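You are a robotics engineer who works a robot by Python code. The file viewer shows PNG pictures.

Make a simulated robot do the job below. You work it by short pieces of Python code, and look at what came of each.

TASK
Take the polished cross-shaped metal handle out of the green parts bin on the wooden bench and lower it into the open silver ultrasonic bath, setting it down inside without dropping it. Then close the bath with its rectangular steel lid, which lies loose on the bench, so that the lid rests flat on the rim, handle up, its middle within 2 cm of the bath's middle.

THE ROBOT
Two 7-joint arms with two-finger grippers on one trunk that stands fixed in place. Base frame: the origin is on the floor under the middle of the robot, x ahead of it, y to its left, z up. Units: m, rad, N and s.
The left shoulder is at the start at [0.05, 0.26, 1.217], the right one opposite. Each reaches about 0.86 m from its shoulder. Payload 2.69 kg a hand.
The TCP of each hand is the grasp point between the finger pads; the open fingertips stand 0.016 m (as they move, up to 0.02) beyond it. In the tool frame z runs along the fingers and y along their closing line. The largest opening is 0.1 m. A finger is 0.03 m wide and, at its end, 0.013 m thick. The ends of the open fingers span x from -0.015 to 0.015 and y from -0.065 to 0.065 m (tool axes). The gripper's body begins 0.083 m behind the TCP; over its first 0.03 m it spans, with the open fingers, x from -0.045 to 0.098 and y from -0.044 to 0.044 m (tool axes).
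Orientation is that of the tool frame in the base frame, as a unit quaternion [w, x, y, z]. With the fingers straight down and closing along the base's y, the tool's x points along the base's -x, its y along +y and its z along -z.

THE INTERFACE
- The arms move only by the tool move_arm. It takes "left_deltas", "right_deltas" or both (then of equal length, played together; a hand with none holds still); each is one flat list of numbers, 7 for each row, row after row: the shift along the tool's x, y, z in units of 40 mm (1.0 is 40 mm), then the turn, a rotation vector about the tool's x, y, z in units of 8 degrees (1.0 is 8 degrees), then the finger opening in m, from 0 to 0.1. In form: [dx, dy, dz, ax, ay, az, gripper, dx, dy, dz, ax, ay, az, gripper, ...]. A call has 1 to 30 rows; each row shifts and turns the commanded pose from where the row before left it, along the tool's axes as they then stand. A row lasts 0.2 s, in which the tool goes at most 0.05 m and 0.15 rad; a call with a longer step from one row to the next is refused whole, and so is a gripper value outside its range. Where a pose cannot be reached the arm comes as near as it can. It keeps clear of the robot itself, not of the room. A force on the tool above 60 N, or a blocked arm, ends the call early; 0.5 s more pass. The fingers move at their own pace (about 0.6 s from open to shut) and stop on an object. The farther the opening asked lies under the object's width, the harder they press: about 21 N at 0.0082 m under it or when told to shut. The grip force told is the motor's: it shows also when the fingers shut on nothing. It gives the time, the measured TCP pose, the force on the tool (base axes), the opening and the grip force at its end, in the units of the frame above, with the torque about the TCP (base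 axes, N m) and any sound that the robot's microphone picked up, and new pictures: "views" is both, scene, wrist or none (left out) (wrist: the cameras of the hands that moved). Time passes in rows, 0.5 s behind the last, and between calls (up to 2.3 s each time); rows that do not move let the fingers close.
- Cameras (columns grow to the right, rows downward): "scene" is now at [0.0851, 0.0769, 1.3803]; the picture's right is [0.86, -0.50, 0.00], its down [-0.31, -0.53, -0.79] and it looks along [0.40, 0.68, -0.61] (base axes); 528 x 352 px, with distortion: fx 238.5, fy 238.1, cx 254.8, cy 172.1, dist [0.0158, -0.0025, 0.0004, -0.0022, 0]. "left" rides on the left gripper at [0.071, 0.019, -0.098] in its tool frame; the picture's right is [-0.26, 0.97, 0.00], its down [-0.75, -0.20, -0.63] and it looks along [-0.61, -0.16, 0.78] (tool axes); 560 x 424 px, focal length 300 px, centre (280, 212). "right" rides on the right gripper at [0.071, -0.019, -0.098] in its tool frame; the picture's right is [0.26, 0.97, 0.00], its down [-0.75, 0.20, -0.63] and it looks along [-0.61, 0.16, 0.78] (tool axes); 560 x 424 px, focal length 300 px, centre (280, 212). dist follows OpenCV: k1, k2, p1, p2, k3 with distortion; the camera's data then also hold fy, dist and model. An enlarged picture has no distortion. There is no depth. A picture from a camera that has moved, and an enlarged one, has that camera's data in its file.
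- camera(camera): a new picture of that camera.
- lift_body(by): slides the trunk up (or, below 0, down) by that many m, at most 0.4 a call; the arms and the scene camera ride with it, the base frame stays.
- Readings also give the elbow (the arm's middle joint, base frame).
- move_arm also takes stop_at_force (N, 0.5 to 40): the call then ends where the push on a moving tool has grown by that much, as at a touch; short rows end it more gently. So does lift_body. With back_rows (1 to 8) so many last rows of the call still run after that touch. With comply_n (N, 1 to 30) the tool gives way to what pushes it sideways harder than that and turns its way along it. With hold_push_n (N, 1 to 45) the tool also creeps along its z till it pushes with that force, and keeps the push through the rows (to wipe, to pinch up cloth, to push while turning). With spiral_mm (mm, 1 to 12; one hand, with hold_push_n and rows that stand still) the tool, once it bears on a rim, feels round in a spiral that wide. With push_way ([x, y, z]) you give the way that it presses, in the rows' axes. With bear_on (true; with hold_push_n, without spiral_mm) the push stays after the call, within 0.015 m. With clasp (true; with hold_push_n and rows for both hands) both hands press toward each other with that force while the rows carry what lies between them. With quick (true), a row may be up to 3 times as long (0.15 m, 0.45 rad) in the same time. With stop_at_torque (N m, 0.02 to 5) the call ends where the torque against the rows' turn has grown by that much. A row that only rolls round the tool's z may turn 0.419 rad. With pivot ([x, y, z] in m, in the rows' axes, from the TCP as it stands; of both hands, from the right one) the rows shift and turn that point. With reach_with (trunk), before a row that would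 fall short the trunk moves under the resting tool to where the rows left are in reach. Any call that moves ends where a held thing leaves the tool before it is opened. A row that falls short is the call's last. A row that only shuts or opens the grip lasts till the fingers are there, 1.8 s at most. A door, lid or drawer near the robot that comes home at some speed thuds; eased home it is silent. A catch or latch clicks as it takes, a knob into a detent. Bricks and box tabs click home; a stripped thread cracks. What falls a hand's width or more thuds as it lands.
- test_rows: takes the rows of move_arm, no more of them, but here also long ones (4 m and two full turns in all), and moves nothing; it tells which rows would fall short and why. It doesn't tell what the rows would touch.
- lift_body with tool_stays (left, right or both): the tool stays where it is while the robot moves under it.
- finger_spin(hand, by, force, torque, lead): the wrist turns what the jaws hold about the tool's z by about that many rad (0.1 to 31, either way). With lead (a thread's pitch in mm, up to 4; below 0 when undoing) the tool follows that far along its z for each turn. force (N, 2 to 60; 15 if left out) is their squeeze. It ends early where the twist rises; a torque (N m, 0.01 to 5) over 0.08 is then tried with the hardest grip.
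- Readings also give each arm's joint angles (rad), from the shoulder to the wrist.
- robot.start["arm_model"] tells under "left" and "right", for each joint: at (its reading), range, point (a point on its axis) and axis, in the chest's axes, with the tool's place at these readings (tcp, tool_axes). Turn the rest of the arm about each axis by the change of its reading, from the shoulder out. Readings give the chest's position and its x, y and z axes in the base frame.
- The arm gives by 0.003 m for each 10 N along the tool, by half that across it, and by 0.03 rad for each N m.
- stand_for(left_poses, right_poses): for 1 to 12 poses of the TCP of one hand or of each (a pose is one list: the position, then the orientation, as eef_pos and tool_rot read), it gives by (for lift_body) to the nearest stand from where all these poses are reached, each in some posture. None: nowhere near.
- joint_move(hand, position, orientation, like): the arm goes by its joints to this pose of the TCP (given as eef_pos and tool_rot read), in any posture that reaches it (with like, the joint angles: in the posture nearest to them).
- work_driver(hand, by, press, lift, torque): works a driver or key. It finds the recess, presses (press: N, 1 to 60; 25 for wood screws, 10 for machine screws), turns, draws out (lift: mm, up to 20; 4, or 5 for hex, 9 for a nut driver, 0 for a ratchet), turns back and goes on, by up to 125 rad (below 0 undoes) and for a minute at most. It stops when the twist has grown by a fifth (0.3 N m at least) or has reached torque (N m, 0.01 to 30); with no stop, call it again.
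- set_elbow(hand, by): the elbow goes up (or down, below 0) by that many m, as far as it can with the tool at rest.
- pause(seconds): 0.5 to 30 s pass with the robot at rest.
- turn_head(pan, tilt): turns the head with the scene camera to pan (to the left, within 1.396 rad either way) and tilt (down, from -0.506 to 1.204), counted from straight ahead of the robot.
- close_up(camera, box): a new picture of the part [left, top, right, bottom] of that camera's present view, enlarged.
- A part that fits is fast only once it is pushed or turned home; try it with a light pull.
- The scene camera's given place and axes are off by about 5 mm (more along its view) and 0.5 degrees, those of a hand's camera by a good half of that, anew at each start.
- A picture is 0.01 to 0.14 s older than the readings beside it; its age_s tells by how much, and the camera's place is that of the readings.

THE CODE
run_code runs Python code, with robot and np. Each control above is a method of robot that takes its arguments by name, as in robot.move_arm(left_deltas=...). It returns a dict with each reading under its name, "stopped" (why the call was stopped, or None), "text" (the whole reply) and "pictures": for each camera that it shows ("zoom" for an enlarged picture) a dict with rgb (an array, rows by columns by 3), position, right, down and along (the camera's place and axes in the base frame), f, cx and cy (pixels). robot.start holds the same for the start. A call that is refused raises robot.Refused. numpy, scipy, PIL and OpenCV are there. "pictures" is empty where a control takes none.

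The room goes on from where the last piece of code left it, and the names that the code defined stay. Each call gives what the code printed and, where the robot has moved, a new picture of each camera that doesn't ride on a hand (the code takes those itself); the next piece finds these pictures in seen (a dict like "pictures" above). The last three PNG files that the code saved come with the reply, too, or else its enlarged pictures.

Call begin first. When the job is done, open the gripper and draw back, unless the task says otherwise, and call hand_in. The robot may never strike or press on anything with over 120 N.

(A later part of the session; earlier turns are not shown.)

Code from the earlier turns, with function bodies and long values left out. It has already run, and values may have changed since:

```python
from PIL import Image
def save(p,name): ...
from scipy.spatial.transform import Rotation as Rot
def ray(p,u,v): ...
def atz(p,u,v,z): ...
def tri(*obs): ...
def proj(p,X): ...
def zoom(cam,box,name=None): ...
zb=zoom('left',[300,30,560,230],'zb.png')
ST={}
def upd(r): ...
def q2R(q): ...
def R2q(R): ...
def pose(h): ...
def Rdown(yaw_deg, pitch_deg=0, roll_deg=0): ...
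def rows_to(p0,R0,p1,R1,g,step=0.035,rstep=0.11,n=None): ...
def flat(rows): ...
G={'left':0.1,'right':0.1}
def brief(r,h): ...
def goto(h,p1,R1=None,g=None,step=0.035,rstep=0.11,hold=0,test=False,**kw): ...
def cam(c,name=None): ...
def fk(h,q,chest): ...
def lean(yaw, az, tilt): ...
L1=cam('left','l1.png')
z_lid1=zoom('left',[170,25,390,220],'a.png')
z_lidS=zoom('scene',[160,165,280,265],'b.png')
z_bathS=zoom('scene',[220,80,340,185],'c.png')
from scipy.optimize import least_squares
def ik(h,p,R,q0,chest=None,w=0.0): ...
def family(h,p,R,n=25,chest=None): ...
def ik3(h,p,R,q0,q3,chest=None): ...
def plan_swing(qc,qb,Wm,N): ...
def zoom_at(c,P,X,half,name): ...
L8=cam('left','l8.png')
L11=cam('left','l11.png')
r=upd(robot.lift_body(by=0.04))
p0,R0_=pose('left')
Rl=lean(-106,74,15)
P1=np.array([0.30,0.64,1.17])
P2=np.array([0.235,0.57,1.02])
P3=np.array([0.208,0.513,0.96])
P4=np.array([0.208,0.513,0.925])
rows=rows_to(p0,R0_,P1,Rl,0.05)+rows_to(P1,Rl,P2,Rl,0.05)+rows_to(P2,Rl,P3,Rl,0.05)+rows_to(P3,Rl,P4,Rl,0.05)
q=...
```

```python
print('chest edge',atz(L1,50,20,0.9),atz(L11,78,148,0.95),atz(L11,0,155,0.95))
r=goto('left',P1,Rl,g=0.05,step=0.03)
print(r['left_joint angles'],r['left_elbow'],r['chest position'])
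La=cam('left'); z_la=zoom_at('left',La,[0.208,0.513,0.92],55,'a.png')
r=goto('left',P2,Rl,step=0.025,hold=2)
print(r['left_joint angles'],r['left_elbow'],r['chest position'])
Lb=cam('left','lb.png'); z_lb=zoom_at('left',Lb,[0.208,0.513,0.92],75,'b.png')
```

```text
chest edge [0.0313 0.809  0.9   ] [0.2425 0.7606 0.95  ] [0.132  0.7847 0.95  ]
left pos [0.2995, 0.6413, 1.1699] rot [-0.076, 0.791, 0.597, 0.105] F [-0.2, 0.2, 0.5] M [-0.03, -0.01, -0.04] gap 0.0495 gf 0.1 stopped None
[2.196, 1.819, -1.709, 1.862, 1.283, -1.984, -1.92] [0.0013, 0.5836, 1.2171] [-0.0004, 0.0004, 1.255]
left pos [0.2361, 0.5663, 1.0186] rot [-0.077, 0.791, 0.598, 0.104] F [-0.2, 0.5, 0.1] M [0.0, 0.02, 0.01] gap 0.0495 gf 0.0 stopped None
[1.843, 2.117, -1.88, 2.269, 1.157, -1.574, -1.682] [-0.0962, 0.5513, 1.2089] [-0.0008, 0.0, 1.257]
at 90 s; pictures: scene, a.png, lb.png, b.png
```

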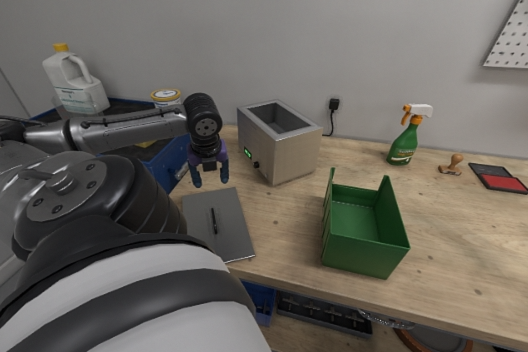

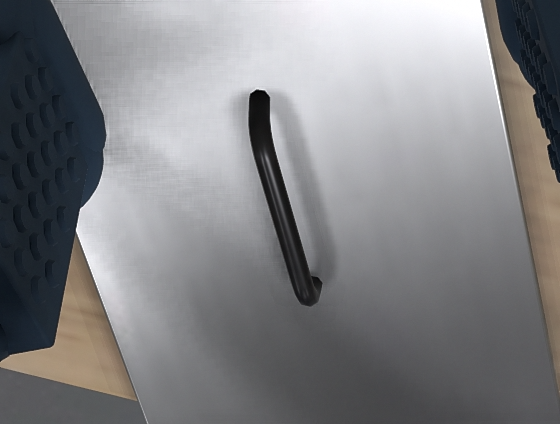

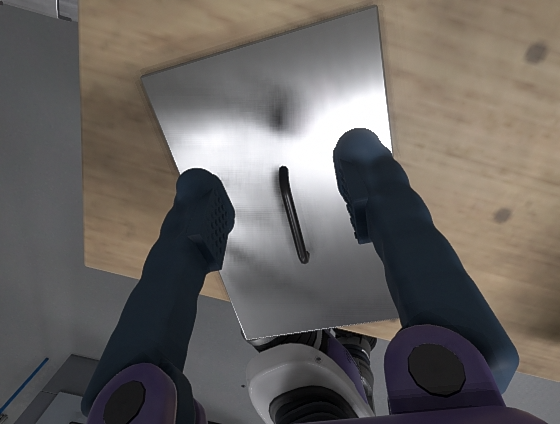

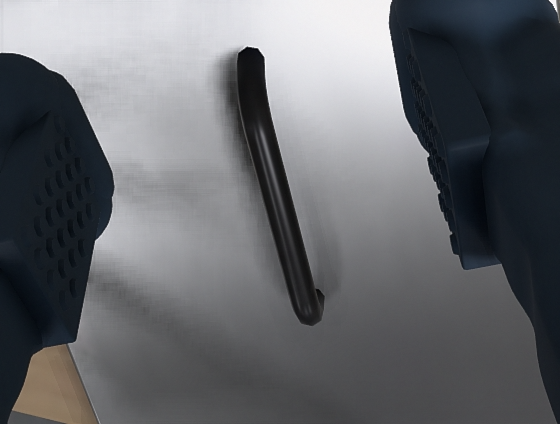

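```python
print('FL',tri((Lb,141,77),(z_lid1,120,101),(L8,0,170)))
print('FR',tri((Lb,377,6),(z_lid1,378,24),(L8,131,164),(z_lidS,315,45)))
print('NL',tri((Lb,246,340),(z_lid1,239,405),(L8,80,308)))
print('foot far',tri((z_lb,251,58),(z_la,259,99),(L8,91.5,227.5)))
print('foot near',tri((z_lb,315,298),(z_la,314,284),(L8,109,269)))
for uv,P in [((251,58),z_lb),((315,298),z_lb),((259,99),z_la),((314,284),z_la)]: print(atz(P,*uv,0.903))
# bar as intersection of planes
def plane(P,a,b):
    o,d1=ray(P,*a);_,d2=ray(P,*b);n=np.cross(d1,d2);n/=np.linalg.norm(n);return n,n@o
pl=[plane(z_lb,(262,143),(303,290)),plane(z_la,(265,162),(302,284)),plane(L8,(89,244),(101,268))]
for y in (0.49,0.513,0.535):
    A=np.array([[n[0],n[2]] for n,c in pl]);b=np.array([c-n[1]*y for n,c in pl]);s=np.linalg.lstsq(A,b,rcond=None)[0];print(y,s,A@s-b)
im=Image.fromarray(np.asarray(L8['rgb']).astype('uint8')).crop((60,205,140,290)).resize((640,680),Image.BICUBIC);im.save('a.png')
```

```text
FL (array([0.1657, 0.6599, 0.9061]), [0.0018, 0.0013, 0.0023])
FR (array([0.3244, 0.6142, 0.904 ]), [0.0019, 0.0008, 0.0012, 0.0014])
NL (array([0.0923, 0.411 , 0.9043]), [0.0006, 0.0004, 0.0009])
foot far (array([0.2213, 0.5519, 0.9097]), [0.002, 0.0011, 0.0028])
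foot near (array([0.201 , 0.4782, 0.9125]), [0.0015, 0.0003, 0.0016])
[0.2201 0.5525 0.903 ]
[0.1986 0.4745 0.903 ]
[0.2186 0.5504 0.903 ]
[0.1974 0.4732 0.903 ]
0.49 [0.2022 0.924 ] [ 0.0005 -0.0005  0.0001]
0.513 [0.2085 0.9239] [ 0.0005 -0.0005  0.0001]
0.535 [0.2144 0.9238] [ 0.0004 -0.0005  0.0001]
at 90 s; pictures: a.png
```

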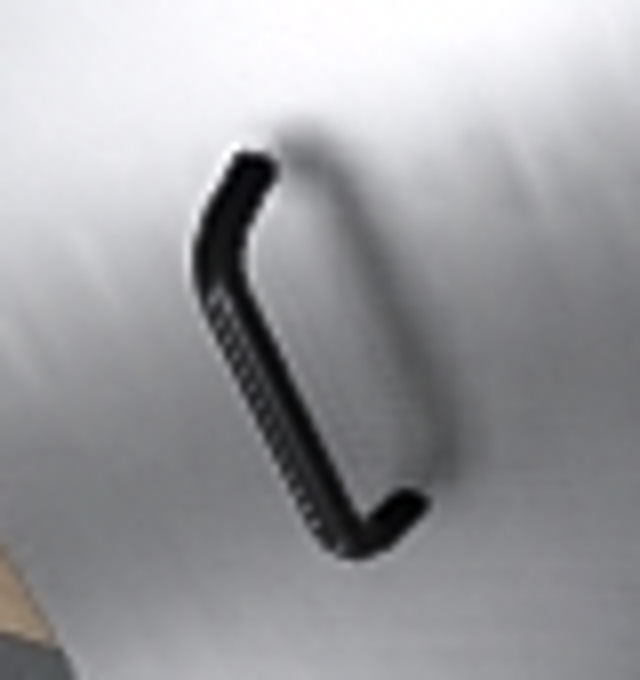

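```python
r=goto('left',[0.2085,0.513,0.965],Rl,g=0.036,step=0.02,hold=2)
r=goto('left',[0.2085,0.513,0.94],Rl,step=0.008,stop_at_force=5,hold=2)
Lc=cam('left','lc.png')
print(r['left_joint angles'],r['left_elbow'],r['chest position'])
p0,R0_=pose('left')
for X in ([0.2085,0.513,0.924],[0.2022,0.49,0.924],[0.2144,0.535,0.924]): print(proj(Lc,X),R0_.inv().apply(X-p0))
```

```text
left pos [0.2072, 0.517, 0.9649] rot [-0.081, 0.794, 0.594, 0.104] F [-0.1, -0.2, 0.2] M [-0.03, 0.04, -0.04] gap 0.0355 gf 0.0 stopped None
left pos [0.2091, 0.5107, 0.9406] rot [-0.078, 0.791, 0.598, 0.105] F [-0.9, -0.2, 1.3] M [-0.02, 0.01, 0.0] gap 0.0355 gf 0.0 stopped None
[1.801, 2.136, -2.206, 2.396, 0.892, -1.395, -1.456] [-0.109, 0.5477, 1.2072] [-0.0005, -0.0005, 1.2575]
[280.3653 183.8666] [-0.0023 -0.0012  0.0166]
[292.907  228.8742] [-0.0254 -0.001   0.0104]
[266.4535 134.9857] [ 0.0197 -0.0016  0.0225]
at 93 s; pictures: scene, lc.png
```

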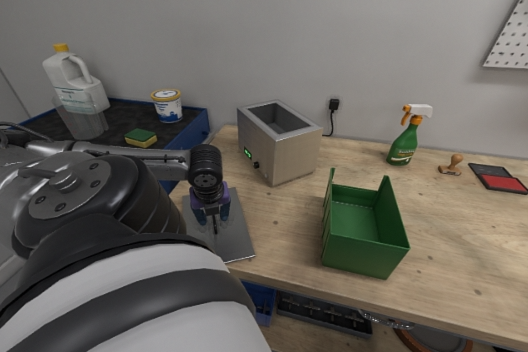

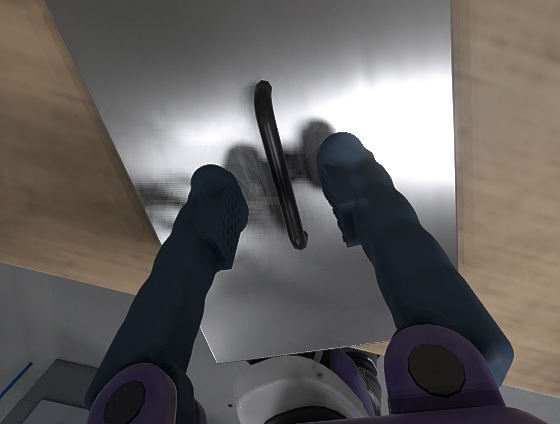

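```python
r=goto('left',[0.2085,0.5122,0.916],Rl,step=0.0015,stop_at_force=3)
r=upd(robot.pause(seconds=1));brief(r,'left')
Ld=cam('left','ld.png')
p0,R0_=pose('left')
print(atz(Ld,*proj(Ld,[0.2085,0.513,0.924]),0.924),R0_.inv().apply(np.array([0.2085,0.513,0.924])-p0))
```

```text
left pos [0.2079, 0.512, 0.9263] rot [-0.079, 0.791, 0.598, 0.105] F [-0.1, 1.1, 0.6] M [0.0, 0.03, -0.01] gap 0.0355 gf 0.1 stopped stopped in row 11 (left hand): the force on the tool changed by as much as was asked; the commanded pose now lies on the row's line, as far along as the tool got
left pos [0.2079, 0.512, 0.9264] rot [-0.078, 0.791, 0.598, 0.105] F [-0.6, -0.3, 0.5] M [0.04, 0.02, 0.04] gap 0.0355 gf 0.0 stopped None
[0.2085 0.513  0.924 ] [0.0005 0.0003 0.0026]
at 97 s; pictures: scene, ld.png
```

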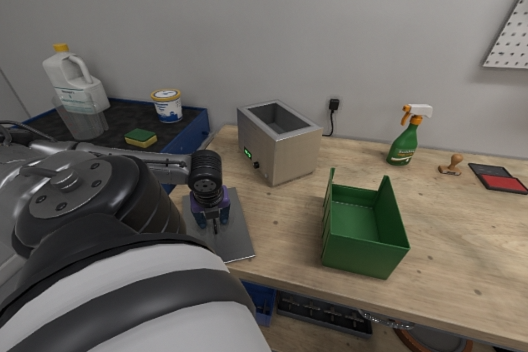

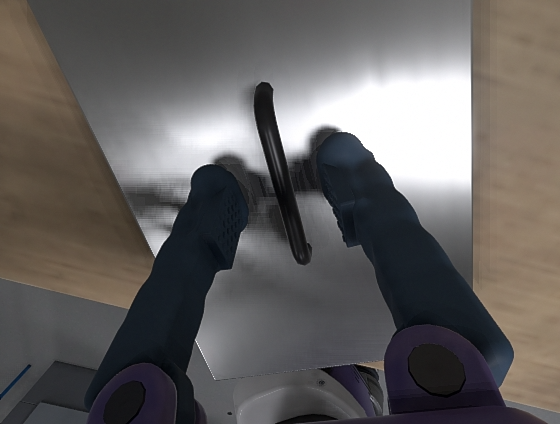

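```python
d=R0_.inv().apply([0,0,0.001])/0.04
rows=[[*d,0,0,0,0.03]]+[[0,0,0,0,0,0,g] for g in (0.024,0.018,0.012,0.006,0.0,0.0,0.0,0.0)]
r=upd(robot.move_arm(left_deltas=flat(rows)));G['left']=0.0;brief(r,'left')
Le=cam('left','le.png')
Pg,Rg=pose('left')
```

```text
left pos [0.2079, 0.5121, 0.9268] rot [-0.078, 0.791, 0.598, 0.105] F [0.4, -0.2, 0.0] M [0.01, 0.02, -0.02] gap 0.0009 gf 16.4 stopped None
at 99 s; pictures: scene, le.png
```

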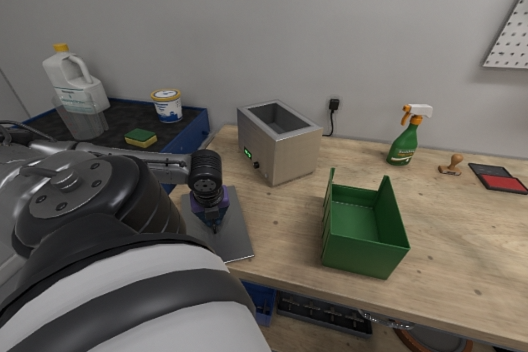

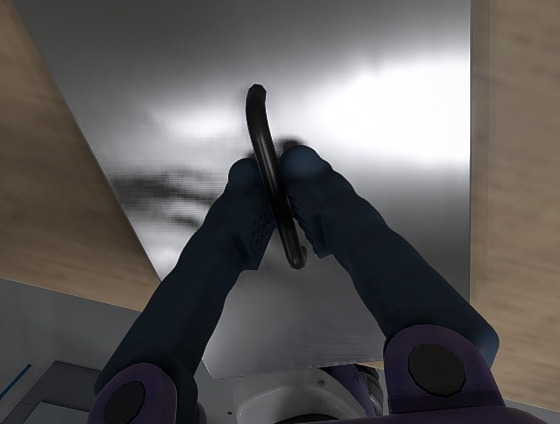

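```python
r=upd(robot.pause(seconds=1));brief(r,'left')
z=zoom('left',[190,120,390,280],'a.png')
a=np.asarray(z['rgb']).astype(float);Image.fromarray((255*(a/255)**0.5).astype('uint8')).save('a.png')
S5=cam('scene');z=zoom_at('scene',S5,[0.208,0.513,0.93],50,'b.png')
for P,pts in ((Ld,[(27,0),(154,258),(471,0),(473,283),(215,379),(264,90)]),(Le,[(12,0),(161,279),(470,0),(470,281),(212,377),(257,92)])):
    print([atz(P,*uv,0.904)[:2] for uv in pts])
```

```text
left pos [0.208, 0.5121, 0.9268] rot [-0.078, 0.791, 0.598, 0.105] F [0.1, 0.6, -0.6] M [-0.05, -0.01, -0.05] gap 0.0009 gf 16.6 stopped None
[array([0.1556, 0.6292]), array([0.1211, 0.5093]), array([0.3035, 0.5402]), array([0.2681, 0.4136]), array([0.0942, 0.4119]), array([0.2207, 0.5527])]
[array([0.1501, 0.6328]), array([0.115 , 0.4961]), array([0.3035, 0.5405]), array([0.2673, 0.4152]), array([0.093 , 0.4141]), array([0.2177, 0.5536])]
at 100 s; pictures: scene, a.png, b.png
```

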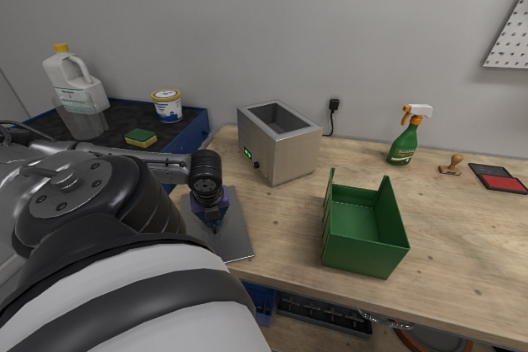

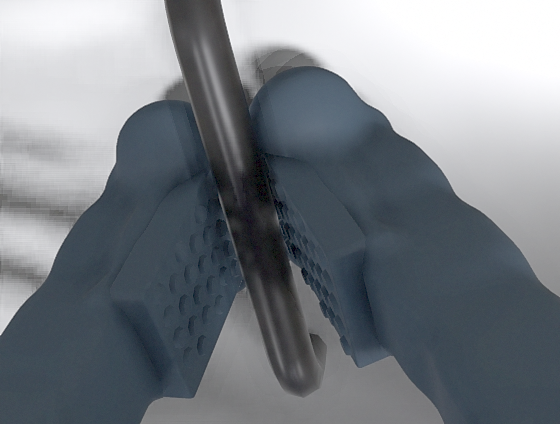

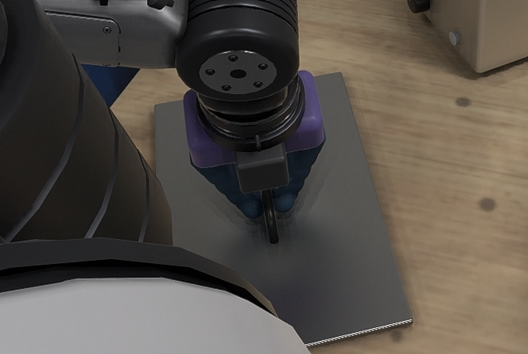

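```python
rows=[[0,0,0,0,0,0,g] for g in (0.0,0.003,0.006,0.009,0.012,0.016,0.020,0.025,0.03,0.03)]
r=upd(robot.move_arm(left_deltas=flat(rows)));G['left']=0.03;brief(r,'left')
r=goto('left',[0.208,0.512,0.975],Rl,step=0.01)
Lf=cam('left','lf.png')
p0,R0_=pose('left')
T=14
Rs=lean(-106,-16,T);Rsb=lean(-93,-3,T)
print(Rs.as_matrix())
wp=[([0.208,0.513,0.975],Rs),([0.208,0.513,0.926],Rs),([0.208,0.513,0.98],Rs),([0.28,0.62,1.135],Rsb),([0.526,0.6815,1.135],Rsb),([0.526,0.6815,1.10],Rsb)]
rows=[];pa,Ra=p0,R0_
for pb,Rb in wp:
    rows+=rows_to(pa,Ra,pb,Rb,0.03,step=0.04);pa,Ra=np.array(pb),Rb
print(len(rows),robot.test_rows(left_deltas=flat(rows))['text'])
```

```text
left pos [0.2082, 0.5136, 0.928] rot [-0.078, 0.791, 0.598, 0.105] F [1.0, 0.9, 0.2] M [0.01, 0.04, 0.02] gap 0.03 gf 0.2 stopped None
left pos [0.2078, 0.5111, 0.9748] rot [-0.078, 0.791, 0.598, 0.105] F [0.4, 0.2, -0.3] M [-0.01, -0.03, -0.02] gap 0.03 gf 0.0 stopped None
[[ 0.2756  0.9327  0.2326]
 [ 0.9613 -0.2674 -0.0667]
 [-0.      0.2419 -0.9703]]
22 every row is in reach
at 104 s; pictures: scene, lf.png
```

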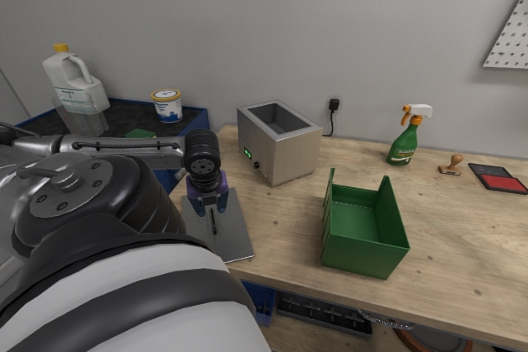

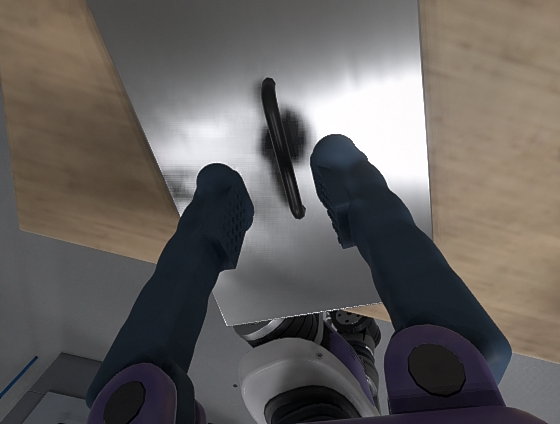

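```python
z_lf=zoom_at('left',Lf,[0.208,0.513,0.92],85,'a.png')
r=goto('left',[0.206,0.5135,0.965],Rs,rstep=0.06,hold=3)
print(r['left_joint angles'],r['left_elbow'],r['chest position'])
Lg=cam('left','lg.png')
z_lg=zoom_at('left',Lg,[0.208,0.513,0.92],85,'b.png')
for P in (z_lf,z_lg): print([proj(P,X) for X in ([0.2022,0.49,0.924],[0.2085,0.513,0.924],[0.2144,0.535,0.924],[0.2201,0.5525,0.904],[0.1986,0.4745,0.904])])
```

```text
left pos [0.2065, 0.5129, 0.9665] rot [0.097, 0.795, 0.594, 0.072] F [-1.1, 0.7, 0.2] M [0.02, -0.02, 0.04] gap 0.03 gf 0.0 stopped None
[1.843, 2.354, -2.025, 2.295, 1.328, -1.278, -1.874] [-0.1601, 0.5077, 1.1912] [-0.0005, -0.0003, 1.2581]
[array([307.1807, 310.4533]), array([282.2333, 215.7334]), array([255.1974, 115.2923]), array([244.8298,  21.8857]), array([324.6603, 334.8292])]
[array([317.7501, 308.2881]), array([286.3048, 219.784 ]), array([249.7822, 118.8694]), array([207.2485,  -0.1659]), array([319.35  , 316.1769])]
at 106 s; pictures: scene, a.png, lg.png, b.png
```

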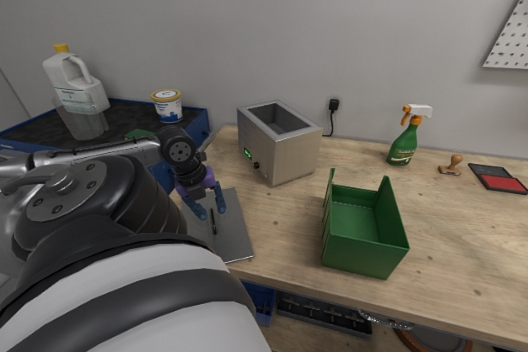

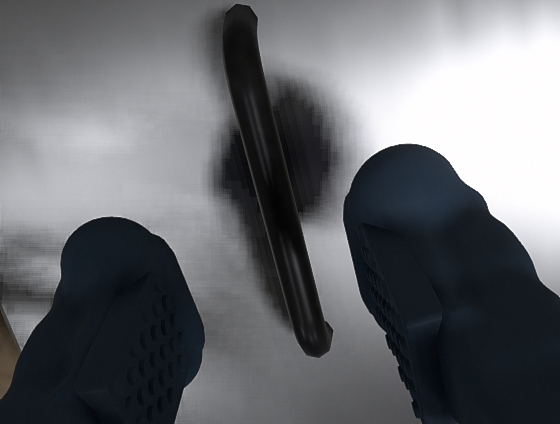

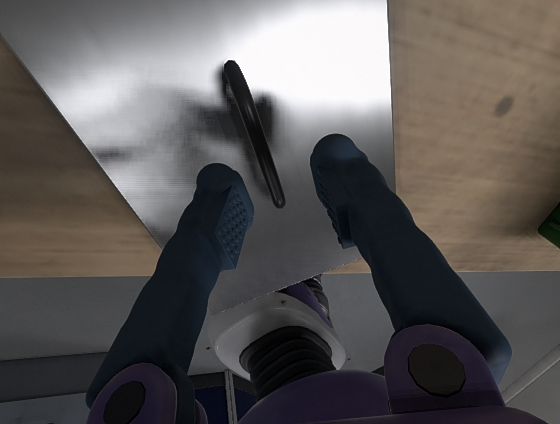

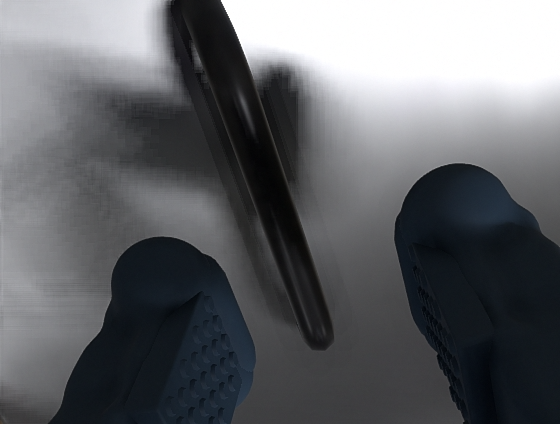

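```python
pl=[plane(z_lf,(254,125),(305,310)),plane(z_lg,(245,120),(311,308))]
for y in (0.49,0.513,0.535):
    A=np.array([[n[0],n[2]] for n,c in pl]);b=np.array([c-n[1]*y for n,c in pl]);s=np.linalg.lstsq(A,b,rcond=None)[0];print(y,s)
print(atz(z_lf,241,17,0.904),atz(z_lf,321,334,0.904),atz(Lf,226,326,0.904))
r=goto('left',[0.2065,0.5135,0.945],Rs,g=0.024,step=0.006,stop_at_force=4,hold=2)
Lh=cam('left','lh.png')
```

```text
0.49 [0.2009 0.9179]
0.513 [0.2073 0.9205]
0.535 [0.2134 0.923 ]
[0.2199 0.5538 0.904 ] [0.1979 0.4752 0.904 ] [0.092  0.4118 0.904 ]
left pos [0.2054, 0.5134, 0.9452] rot [0.096, 0.793, 0.598, 0.073] F [0.7, 0.1, 0.9] M [0.03, 0.02, 0.0] gap 0.0238 gf 0.2 stopped None
at 108 s; pictures: scene, lh.png
```

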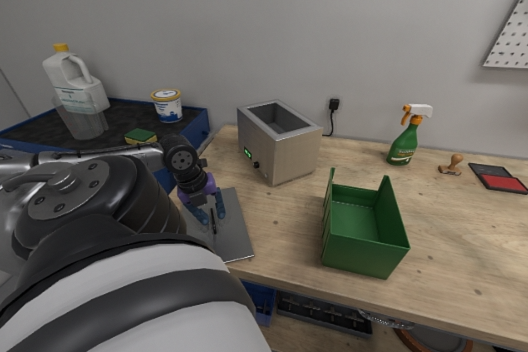

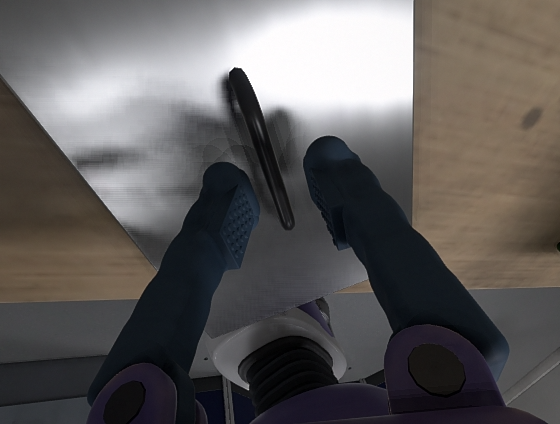

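```python
r=goto('left',[0.2063,0.5146,0.918],Rs,step=0.0015,stop_at_force=3)
r=upd(robot.pause(seconds=1));brief(r,'left')
Li=cam('left','li.png')
z=zoom('left',[190,100,390,280],'a.png')
a=np.asarray(z['rgb']).astype(float);Image.fromarray((255*(a/255)**0.5).astype('uint8')).save('a.png')
p0,R0_=pose('left');print(R0_.inv().apply(np.array([0.2078,0.5143,0.923])-p0))
```

```text
left pos [0.2075, 0.5149, 0.9283] rot [0.096, 0.793, 0.598, 0.073] F [-0.8, -0.2, -0.1] M [-0.01, 0.03, 0.0] gap 0.0238 gf 0.0 stopped stopped in row 13 (left hand): the force on the tool changed by as much as was asked; the commanded pose now lies on the row's line, as far along as the tool got
left pos [0.2075, 0.5149, 0.9284] rot [0.096, 0.793, 0.598, 0.073] F [0.1, -0.1, -0.1] M [-0.02, 0.03, -0.03] gap 0.0238 gf 0.0 stopped None
[-0.0005 -0.0009  0.0054]
at 112 s; pictures: scene, li.png, a.png
```

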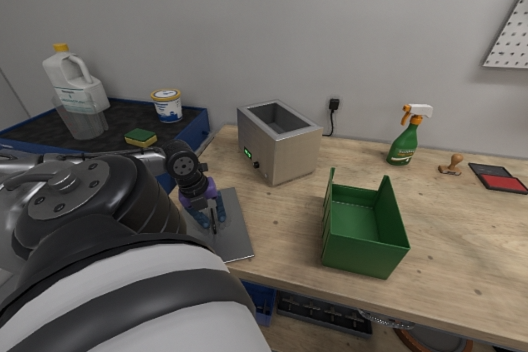

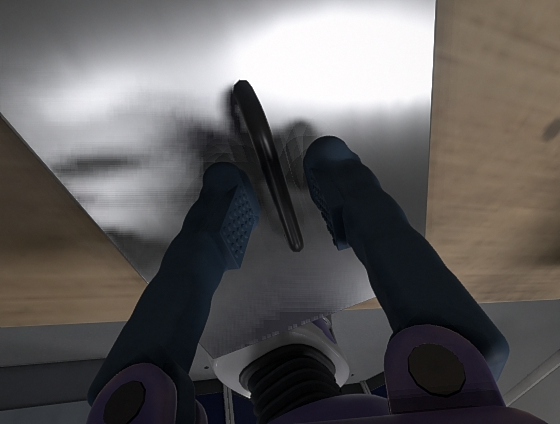

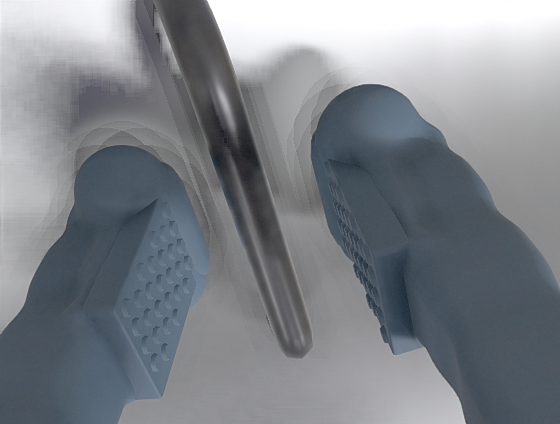

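```python
d=R0_.inv().apply([-0.0002,0,-0.00075])/0.04
Z=[0,0,0]
rows=[[*Z,*Z,0.019],[*Z,*Z,0.015],[*Z,*Z,0.012],[*d,*Z,0.012],[*d,*Z,0.008],[*Z,*Z,0.004],[*Z,*Z,0.0]]+[[*Z,*Z,0.0]]*4
r=upd(robot.move_arm(left_deltas=flat(rows)));G['left']=0.0;brief(r,'left')
Lj=cam('left','lj.png')
z=zoom('left',[190,100,390,280],'a.png')
a=np.asarray(z['rgb']).astype(float);Image.fromarray((255*(a/255)**0.5).astype('uint8')).save('a.png')
Pg,Rg=pose('left')
```

```text
left pos [0.2048, 0.5147, 0.927] rot [0.096, 0.793, 0.598, 0.073] F [-0.7, 0.1, 0.0] M [-0.02, 0.0, -0.01] gap 0.0009 gf 16.9 stopped None
at 115 s; pictures: scene, lj.png, a.png
```

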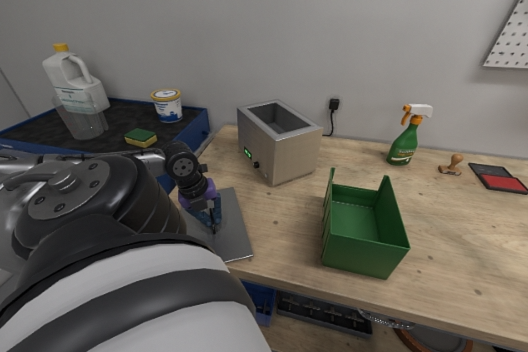

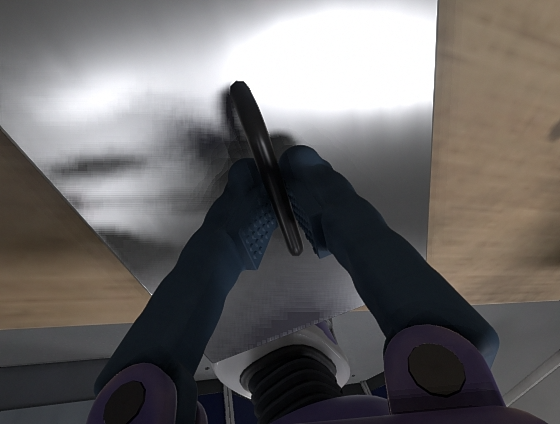

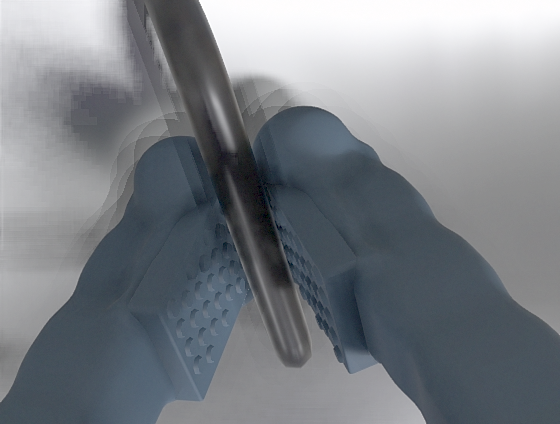

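```python
r=goto('left',Pg+[0,0,0.025],Rg,step=0.002,hold=4)
r=upd(robot.pause(seconds=2));brief(r,'left')
Lk=cam('left','lk.png')
S6=cam('scene');z_k=zoom_at('scene',S6,[0.208,0.513,0.94],50,'b.png')
```

```text
left pos [0.2079, 0.5146, 0.9529] rot [0.096, 0.793, 0.598, 0.073] F [-0.7, 0.7, -2.5] M [0.01, 0.02, -0.02] gap 0.0009 gf 16.8 stopped None
left pos [0.208, 0.5146, 0.9529] rot [0.096, 0.793, 0.598, 0.073] F [0.8, -0.6, -2.3] M [-0.01, 0.01, 0.01] gap 0.0009 gf 16.2 stopped None
at 120 s; pictures: scene, lk.png, b.png
```

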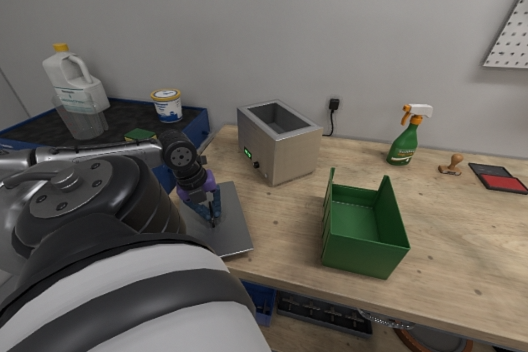

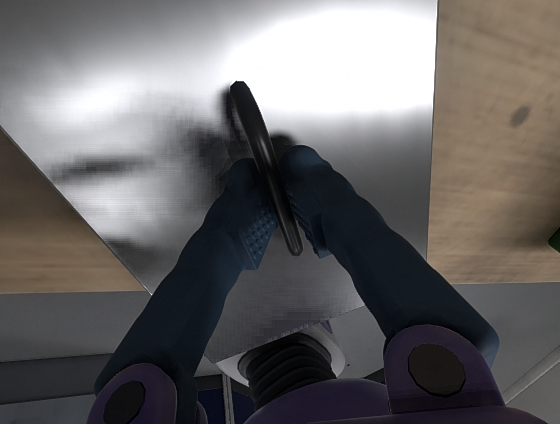

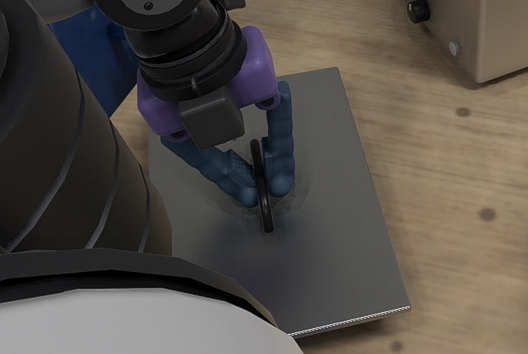

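```python
r=goto('left',[0.215,0.525,1.0],Rs,step=0.008)
r=goto('left',[0.28,0.61,1.14],Rsb,step=0.012,rstep=0.04,hold=3)
print(r['left_joint angles'],r['left_elbow'],r['chest position'])
Ll=cam('left','ll.png')
S7=cam('scene');z_l=zoom_at('scene',S7,[0.28,0.61,1.11],70,'b.png')
```

```text
left pos [0.2131, 0.5238, 0.9992] rot [0.096, 0.793, 0.598, 0.073] F [0.9, -0.6, -2.1] M [-0.02, 0.0, -0.01] gap 0.0009 gf 16.2 stopped None
left pos [0.2805, 0.6104, 1.1405] rot [0.092, 0.718, 0.685, 0.083] F [0.2, 0.7, -2.6] M [-0.01, -0.01, -0.02] gap 0.0009 gf 16.6 stopped None
[1.852, 2.005, -1.482, 1.92, 1.616, -1.686, -1.7] [-0.0676, 0.5689, 1.2269] [0.0013, 0.0001, 1.2567]
at 126 s; pictures: scene, ll.png, b.png
```

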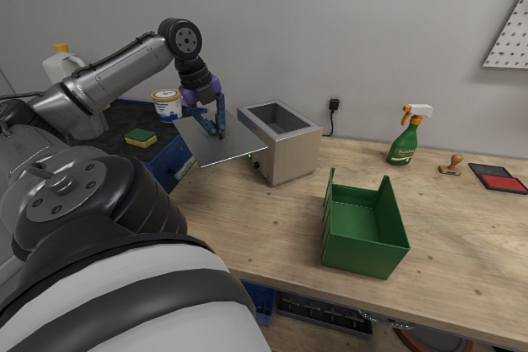

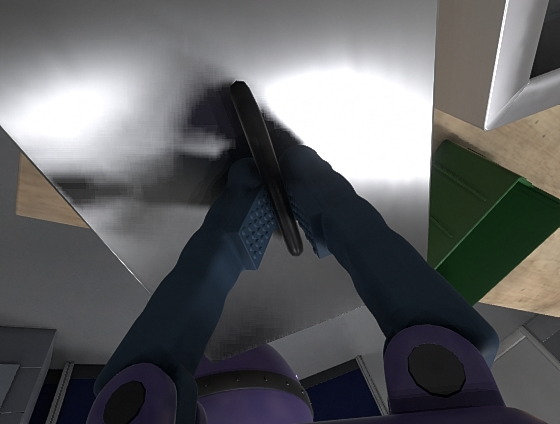

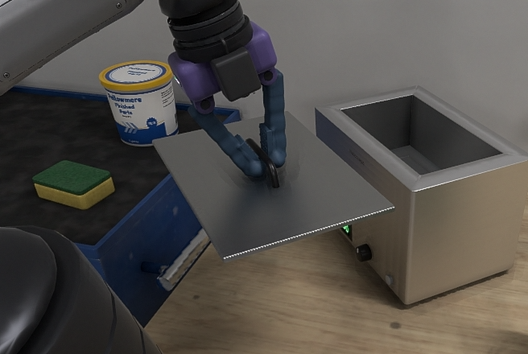

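```python
LW,LL=0.166,0.2585
def lidc(x):
    R=Rot.from_euler('ZXY',x[3:],degrees=True)  # yaw, pitch about x, roll about y
    return [x[:3]+R.apply(c) for c in ([-LW/2,-LL/2,0],[LW/2,-LL/2,0],[LW/2,LL/2,0],[-LW/2,LL/2,0])] # NL NR FR FL
def fitlid(x0,pts,edges,w=1):
    def f(x):
        C=lidc(x);e=[]
        for P,i,uv in pts:
            o,d=ray(P,*uv);v=C[i]-o;e+=list(np.cross(v,d))
        for P,i,j,uv in edges:
            o,d=ray(P,*uv);n=np.cross(C[j]-C[i],d);n/=np.linalg.norm(n);e.append(w*n@(C[i]-o))
        return np.array(e)
    s=least_squares(f,x0,x_scale=[.001]*3+[1]*3);return s.x,np.abs(s.fun).max()
wed=[(0,3,(0,127)),(0,3,(152,294)),(1,2,(437,5)),(1,2,(428,258)),(0,1,(216,360)),(0,1,(362,306))]
p0,R0_=pose('left')
x,e=fitlid(np.r_[p0-[0,0,0.022],-3,0,0],[(z_l,0,(223,259)),(z_l,1,(393,207)),(z_l,3,(152,142))],[(Ll,*w) for w in wed],w=2);print(x,e,x[:3]-p0)
x2,e=fitlid(np.r_[p0-[0,0,0.022],-3,0,0],[],[(Ll,*w) for w in wed]);print(x2,e,x2[:3]-p0)
x3,e=fitlid(np.r_[p0-[0,0,0.022],-3,0,0],[(z_l,0,(223,259)),(z_l,1,(393,207)),(z_l,3,(152,142))],[]);print(x3,e,x3[:3]-p0)
# reference: lying flat on the bench, wrist only
x4,e=fitlid(np.r_[0.208,0.514,0.904,-16,0,0],[],[(Li,0,3,(0,114)),(Li,0,3,(148,286)),(Li,1,2,(436,5)),(Li,1,2,(426,254)),(Li,0,1,(214,358)),(Li,0,1,(362,303))]);print(x4,e)
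for uv in [(411,191),(315,108),(413,86),(421,176),(339,110),(412,95),(504,154)]: print(atz(z_l,*uv,1.078))
```

```text
[ 0.2788  0.6103  1.119  -2.0682 -0.6888 -1.6541] 0.0018703949397934072 [-0.0017 -0.0001 -0.0215]
[ 0.2792  0.6112  1.1193 -1.8946 -0.7998 -1.5457] 1.099563612032013e-13 [-0.0013  0.0008 -0.0212]
[ 0.2782  0.6121  1.1167 -2.0544 -0.7814 -0.7794] 5.844183470493647e-10 [-0.0023  0.0017 -0.0238]
[  0.2084   0.5175   0.9054 -15.7613  -0.8142  -0.4733] 2.0443863536665808e-14
[0.4295 0.5536 1.078 ]
[0.4416 0.8133 1.078 ]
[0.6085 0.8125 1.078 ]
[0.4586 0.5761 1.078 ]
[0.4676 0.79   1.078 ]
[0.5871 0.7837 1.078 ]
[0.5785 0.5699 1.078 ]
at 126 s; pictures: none, as the robot has not moved
```

```python
Rp=Rot.from_euler('z',-0.7,degrees=True)*Rot.from_euler('y',1.0,degrees=True)*R0_
goto('left',[0.527,0.6825,1.135],Rp,step=0.012,test=True)
r=goto('left',[0.527,0.6825,1.135],Rp,step=0.012,hold=3)
print(r['left_joint angles'],r['left_elbow'],r['chest position'],[l for l in r['text'].split('\n') if 'reach' in l])
Lm=cam('left','lm.png')
S8=cam('scene');z_m=zoom_at('scene',S8,[0.526,0.68,1.09],45,'b.png')
```

```text
every row is in reach
left pos [0.526, 0.6828, 1.135] rot [0.083, 0.723, 0.682, 0.078] F [0.0, 0.9, -2.4] M [0.02, 0.03, 0.01] gap 0.0009 gf 16.5 stopped None
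[1.705, 1.19, -1.51, 0.846, 1.578, -1.532, -1.97] [0.1887, 0.5572, 1.2822] [-0.0003, -0.0002, 1.2611] []
at 131 s; pictures: scene, lm.png, b.png
```

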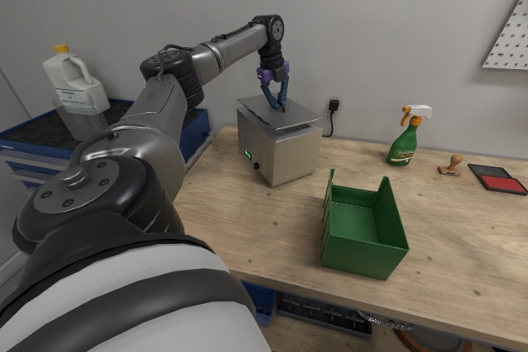

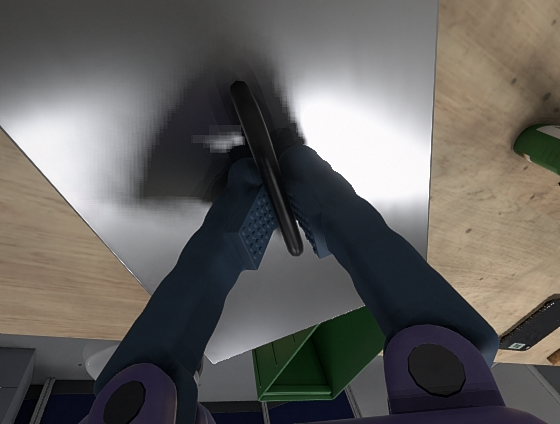

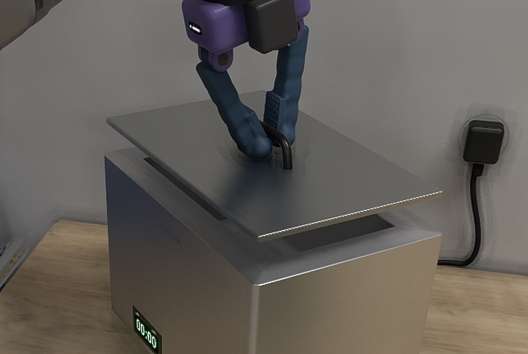

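```python
p0,R0_=pose('left')
xl,e=fitlid(np.r_[p0-[0,0,0.022],-3,0,0],[(z_m,0,(259,237)),(z_m,1,(442,191)),(z_m,3,(107,119))],[(Lm,*w) for w in wed],w=2);print(xl,e)
print('lid',[atz(z_m,*uv,1.113) for uv in [(259,237),(442,191),(107,119),(266,91)]])
print('bath',[atz(z_m,*uv,1.077) for uv in [(254,286),(443,234),(104,155)]])
r=goto('left',[0.5265,0.6825,1.112],Rp,step=0.004,stop_at_force=3,hold=2)
S9=cam('scene');z_n=zoom_at('scene',S9,[0.526,0.68,1.08],36,'b.png')
```

```text
[ 0.5244  0.6825  1.113  -2.4717 -0.4113 -0.306 ] 0.0019869570049582397
lid [array([0.4356, 0.558 , 1.113 ]), array([0.5992, 0.5487, 1.113 ]), array([0.4446, 0.8111, 1.113 ]), array([0.6081, 0.7982, 1.113 ])]
bath [array([0.4304, 0.5534, 1.077 ]), array([0.6045, 0.5441, 1.077 ]), array([0.4432, 0.818 , 1.077 ])]
left pos [0.5264, 0.6826, 1.1111] rot [0.09, 0.724, 0.68, 0.075] F [0.2, -0.4, -1.8] M [-0.01, -0.01, -0.01] gap 0.0009 gf 16.3 stopped None
at 133 s; pictures: scene, b.png
```

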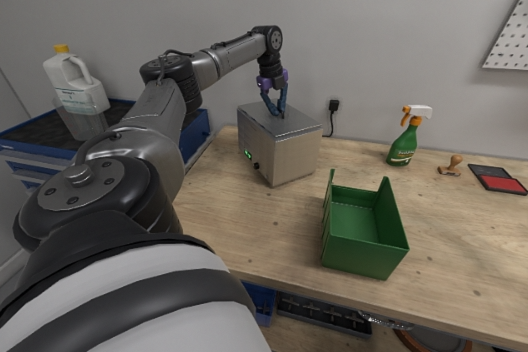

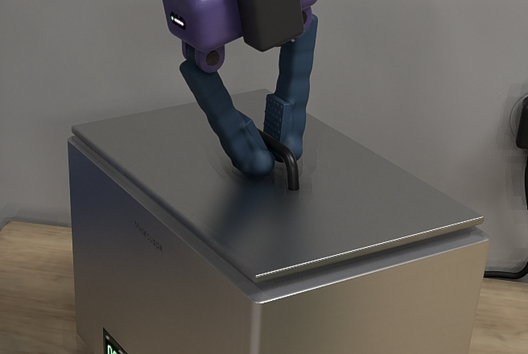

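```python
p0,R0_=pose('left')
r=goto('left',[p0[0]+0.0003,p0[1],1.094],Rp,step=0.001,stop_at_force=3)
r=upd(robot.pause(seconds=1.5));brief(r,'left')
S9=cam('scene');z_n=zoom_at('scene',S9,[0.526,0.68,1.08],36,'b.png')
Ln=cam('left','ln.png')
```

```text
left pos [0.5263, 0.6841, 1.1057] rot [0.09, 0.724, 0.68, 0.075] F [-0.9, 0.1, -1.1] M [0.01, -0.01, -0.01] gap 0.0009 gf 16.4 stopped stopped in row 9 (left hand): the force on the tool changed by as much as was asked; the commanded pose now lies on the row's line, as far along as the tool got
left pos [0.5265, 0.684, 1.1058] rot [0.089, 0.723, 0.68, 0.075] F [-0.3, 0.7, -1.5] M [0.02, -0.02, -0.01] gap 0.0009 gf 16.7 stopped None
at 137 s; pictures: scene, b.png, ln.png
```

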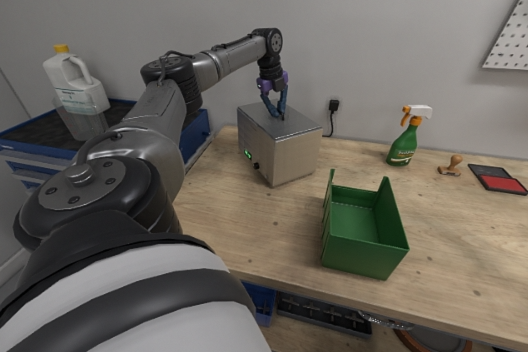

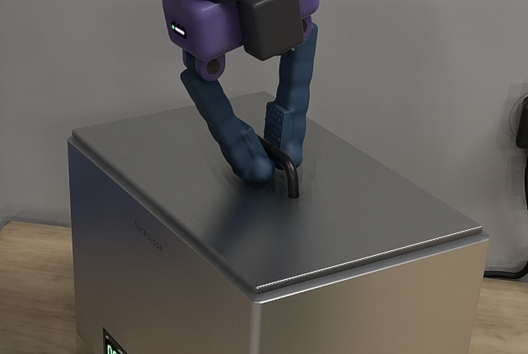

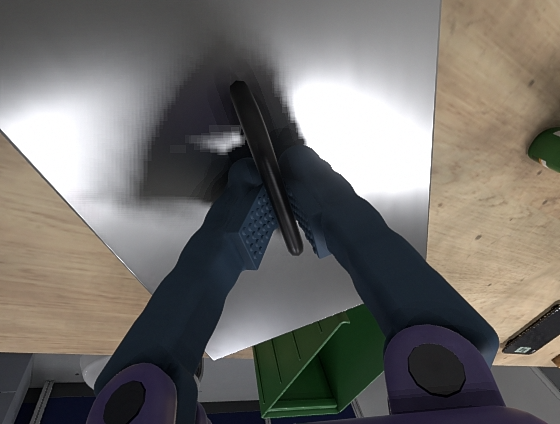

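```python
p0,R0_=pose('left')
d=R0_.inv().apply([0,0,-0.0007])/0.04
for i in range(5):
    r=upd(robot.move_arm(left_deltas=flat([[*d,0,0,0,0.0]]+[[0,0,0,0,0,0,0.0]]*6)));brief(r,'left')
    if r['left_contact_force'][2]>0.0: break
S9=cam('scene');z_n=zoom_at('scene',S9,[0.526,0.68,1.08],36,'b.png')
```

```text
left pos [0.5265, 0.6841, 1.1055] rot [0.087, 0.724, 0.681, 0.074] F [0.5, 1.8, 2.7] M [-0.02, 0.01, 0.0] gap 0.0009 gf 16.0 stopped None
at 138 s; pictures: scene, b.png
```

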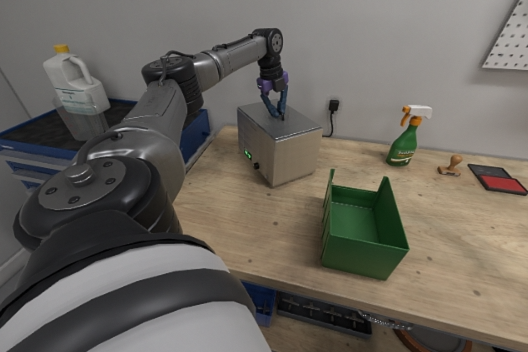

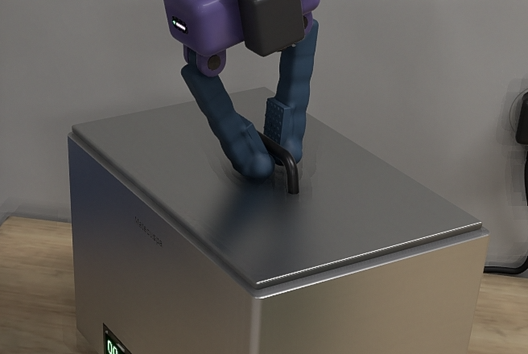

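```python
u=np.array([0,0,-0.0007])/0.04
rows=[[*u,*Z,0.004],[*Z,*Z,0.004],[*u,*Z,0.008],[*Z,*Z,0.008],[*u,*Z,0.012],[*Z,*Z,0.012],[*u,*Z,0.016],[*u,*Z,0.016],[*u,*Z,0.020],[*u,*Z,0.020],[*u,*Z,0.026]]+[[*Z,*Z,0.026]]*4
r=upd(robot.move_arm(left_deltas=flat(rows)));G['left']=0.026;brief(r,'left')
Lo=cam('left','lo.png')
S9=cam('scene');z_n=zoom_at('scene',S9,[0.526,0.68,1.08],36,'b.png')
```

```text
left pos [0.5245, 0.6826, 1.1116] rot [0.086, 0.724, 0.681, 0.074] F [-0.4, 0.1, -0.2] M [0.01, -0.03, 0.0] gap 0.0264 gf 0.1 stopped None
at 142 s; pictures: scene, lo.png, b.png
```

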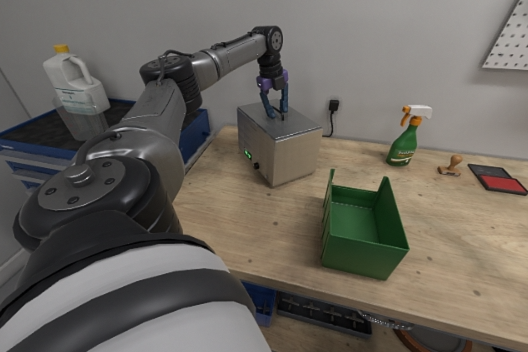

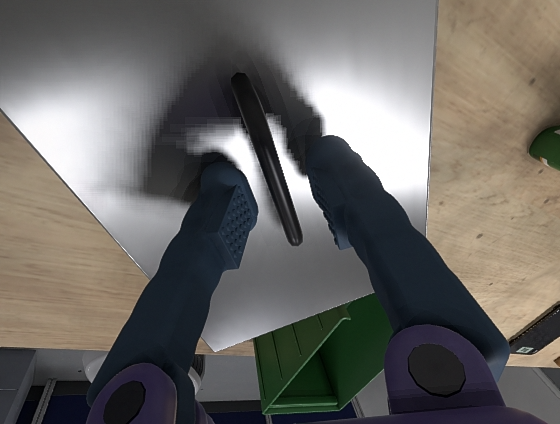

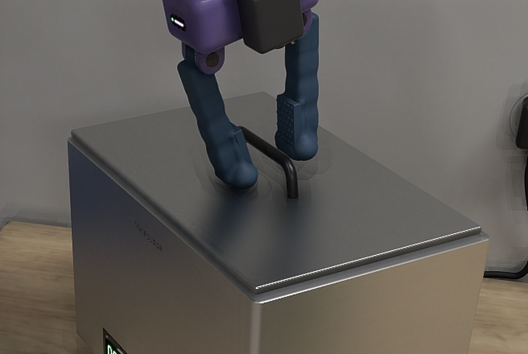

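```python
p0,R0_=pose('left')
r=goto('left',p0-0.05*R0_.apply([0,0,1]),R0_,step=0.006)
r=goto('left',[0.52,0.70,1.27],lean(-93,75,30),g=0.1,step=0.02,rstep=0.07,hold=3)
print(r['left_joint angles'],[l for l in r['text'].split('\n') if 'reach' in l])
Lp=cam('left','lp.png')
S10=cam('scene');z_p=zoom_at('scene',S10,[0.526,0.68,1.03],50,'b.png')
```

```text
left pos [0.5135, 0.6847, 1.1599] rot [0.086, 0.724, 0.681, 0.074] F [0.1, -0.5, 0.0] M [-0.03, -0.01, -0.02] gap 0.0264 gf 0.1 stopped None
left pos [0.5205, 0.7014, 1.2686] rot [-0.137, 0.698, 0.667, 0.221] F [0.8, -0.3, 0.3] M [0.03, 0.0, 0.01] gap 0.0997 gf 0.1 stopped None
[1.977, 1.11, -1.59, 1.002, 1.042, -1.73, -1.871] []
at 147 s; pictures: scene, lp.png, b.png
```

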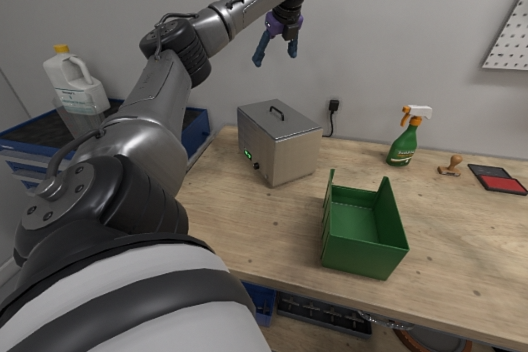

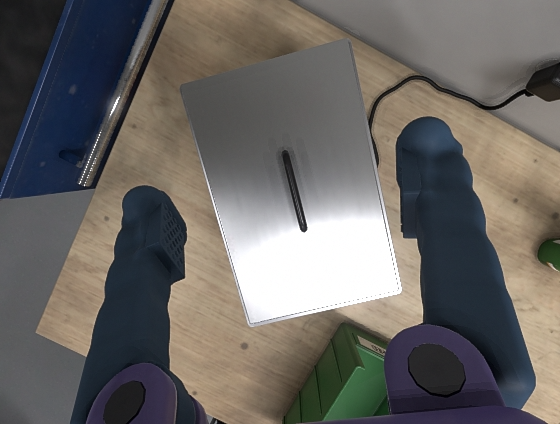

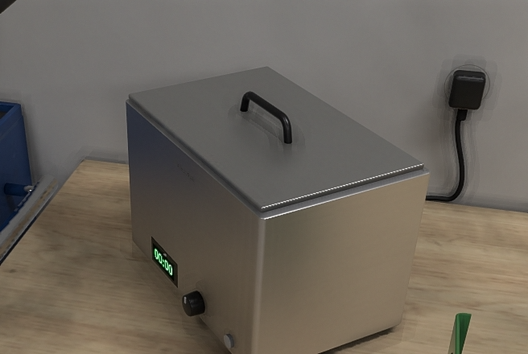

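```python
z_q=zoom('left',[160,25,420,345],'a.png')
z_r=zoom_at('scene',S10,[0.526,0.68,1.085],30,'b.png')
print('bin corners now',atz(S10,408,248,1.025),atz(S10,329,209,1.025))
```

```text
bin corners now [0.4795 0.1647 1.025 ] [0.4211 0.3169 1.025 ]
at 147 s; pictures: a.png, b.png
```

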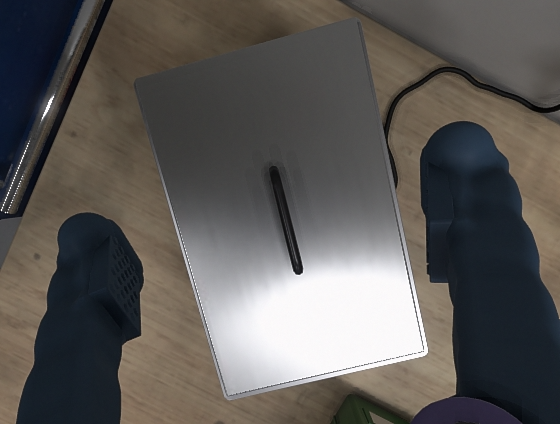

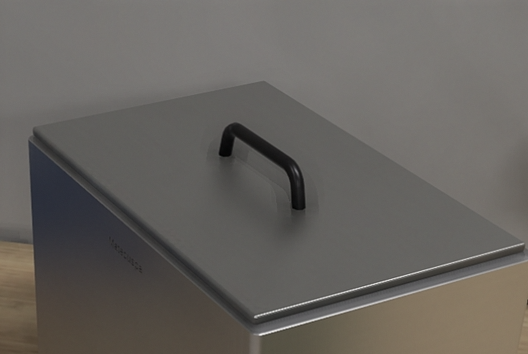

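```python
xl,e=fitlid(np.r_[0.525,0.682,1.083,-3,0,0],[(z_r,0,(254,318)),(z_r,1,(522,244)),(z_r,3,(34,129)),(z_r,2,(264,81)),(z_q,0,(226,396)),(z_q,1,(424,351)),(z_q,3,(137,80)),(z_q,2,(357,20))],[]);print('lid',xl,e)
lid=np.array([atz(z_q,*uv,1.083) for uv in [(226,396),(424,351),(357,20),(137,80)]]).mean(0)
bath=np.array([atz(z_q,*uv,1.077) for uv in [(225,402),(429,355),(359,17),(133,80)]]).mean(0)
print(lid,bath,np.linalg.norm((lid-bath)[:2]))
r=goto('left',[0.36,0.56,1.27],lean(-93,75,22),step=0.025,hold=2)
r=upd(robot.pause(seconds=2))
S11=cam('scene');z=zoom('scene',[200,70,440,290],'b.png')
```

```text
lid [ 0.5245  0.6838  1.0833 -3.0307 -0.0261 -0.2848] 0.0015762309681190412
[0.5254 0.6831 1.083 ] [0.5252 0.6808 1.077 ] 0.0023642757166071862
left pos [0.3728, 0.5708, 1.269] rot [-0.101, 0.713, 0.673, 0.169] F [-0.5, 1.2, -0.4] M [0.0, 0.04, -0.04] gap 0.0997 gf 0.0 stopped None
at 151 s; pictures: scene, b.png
```

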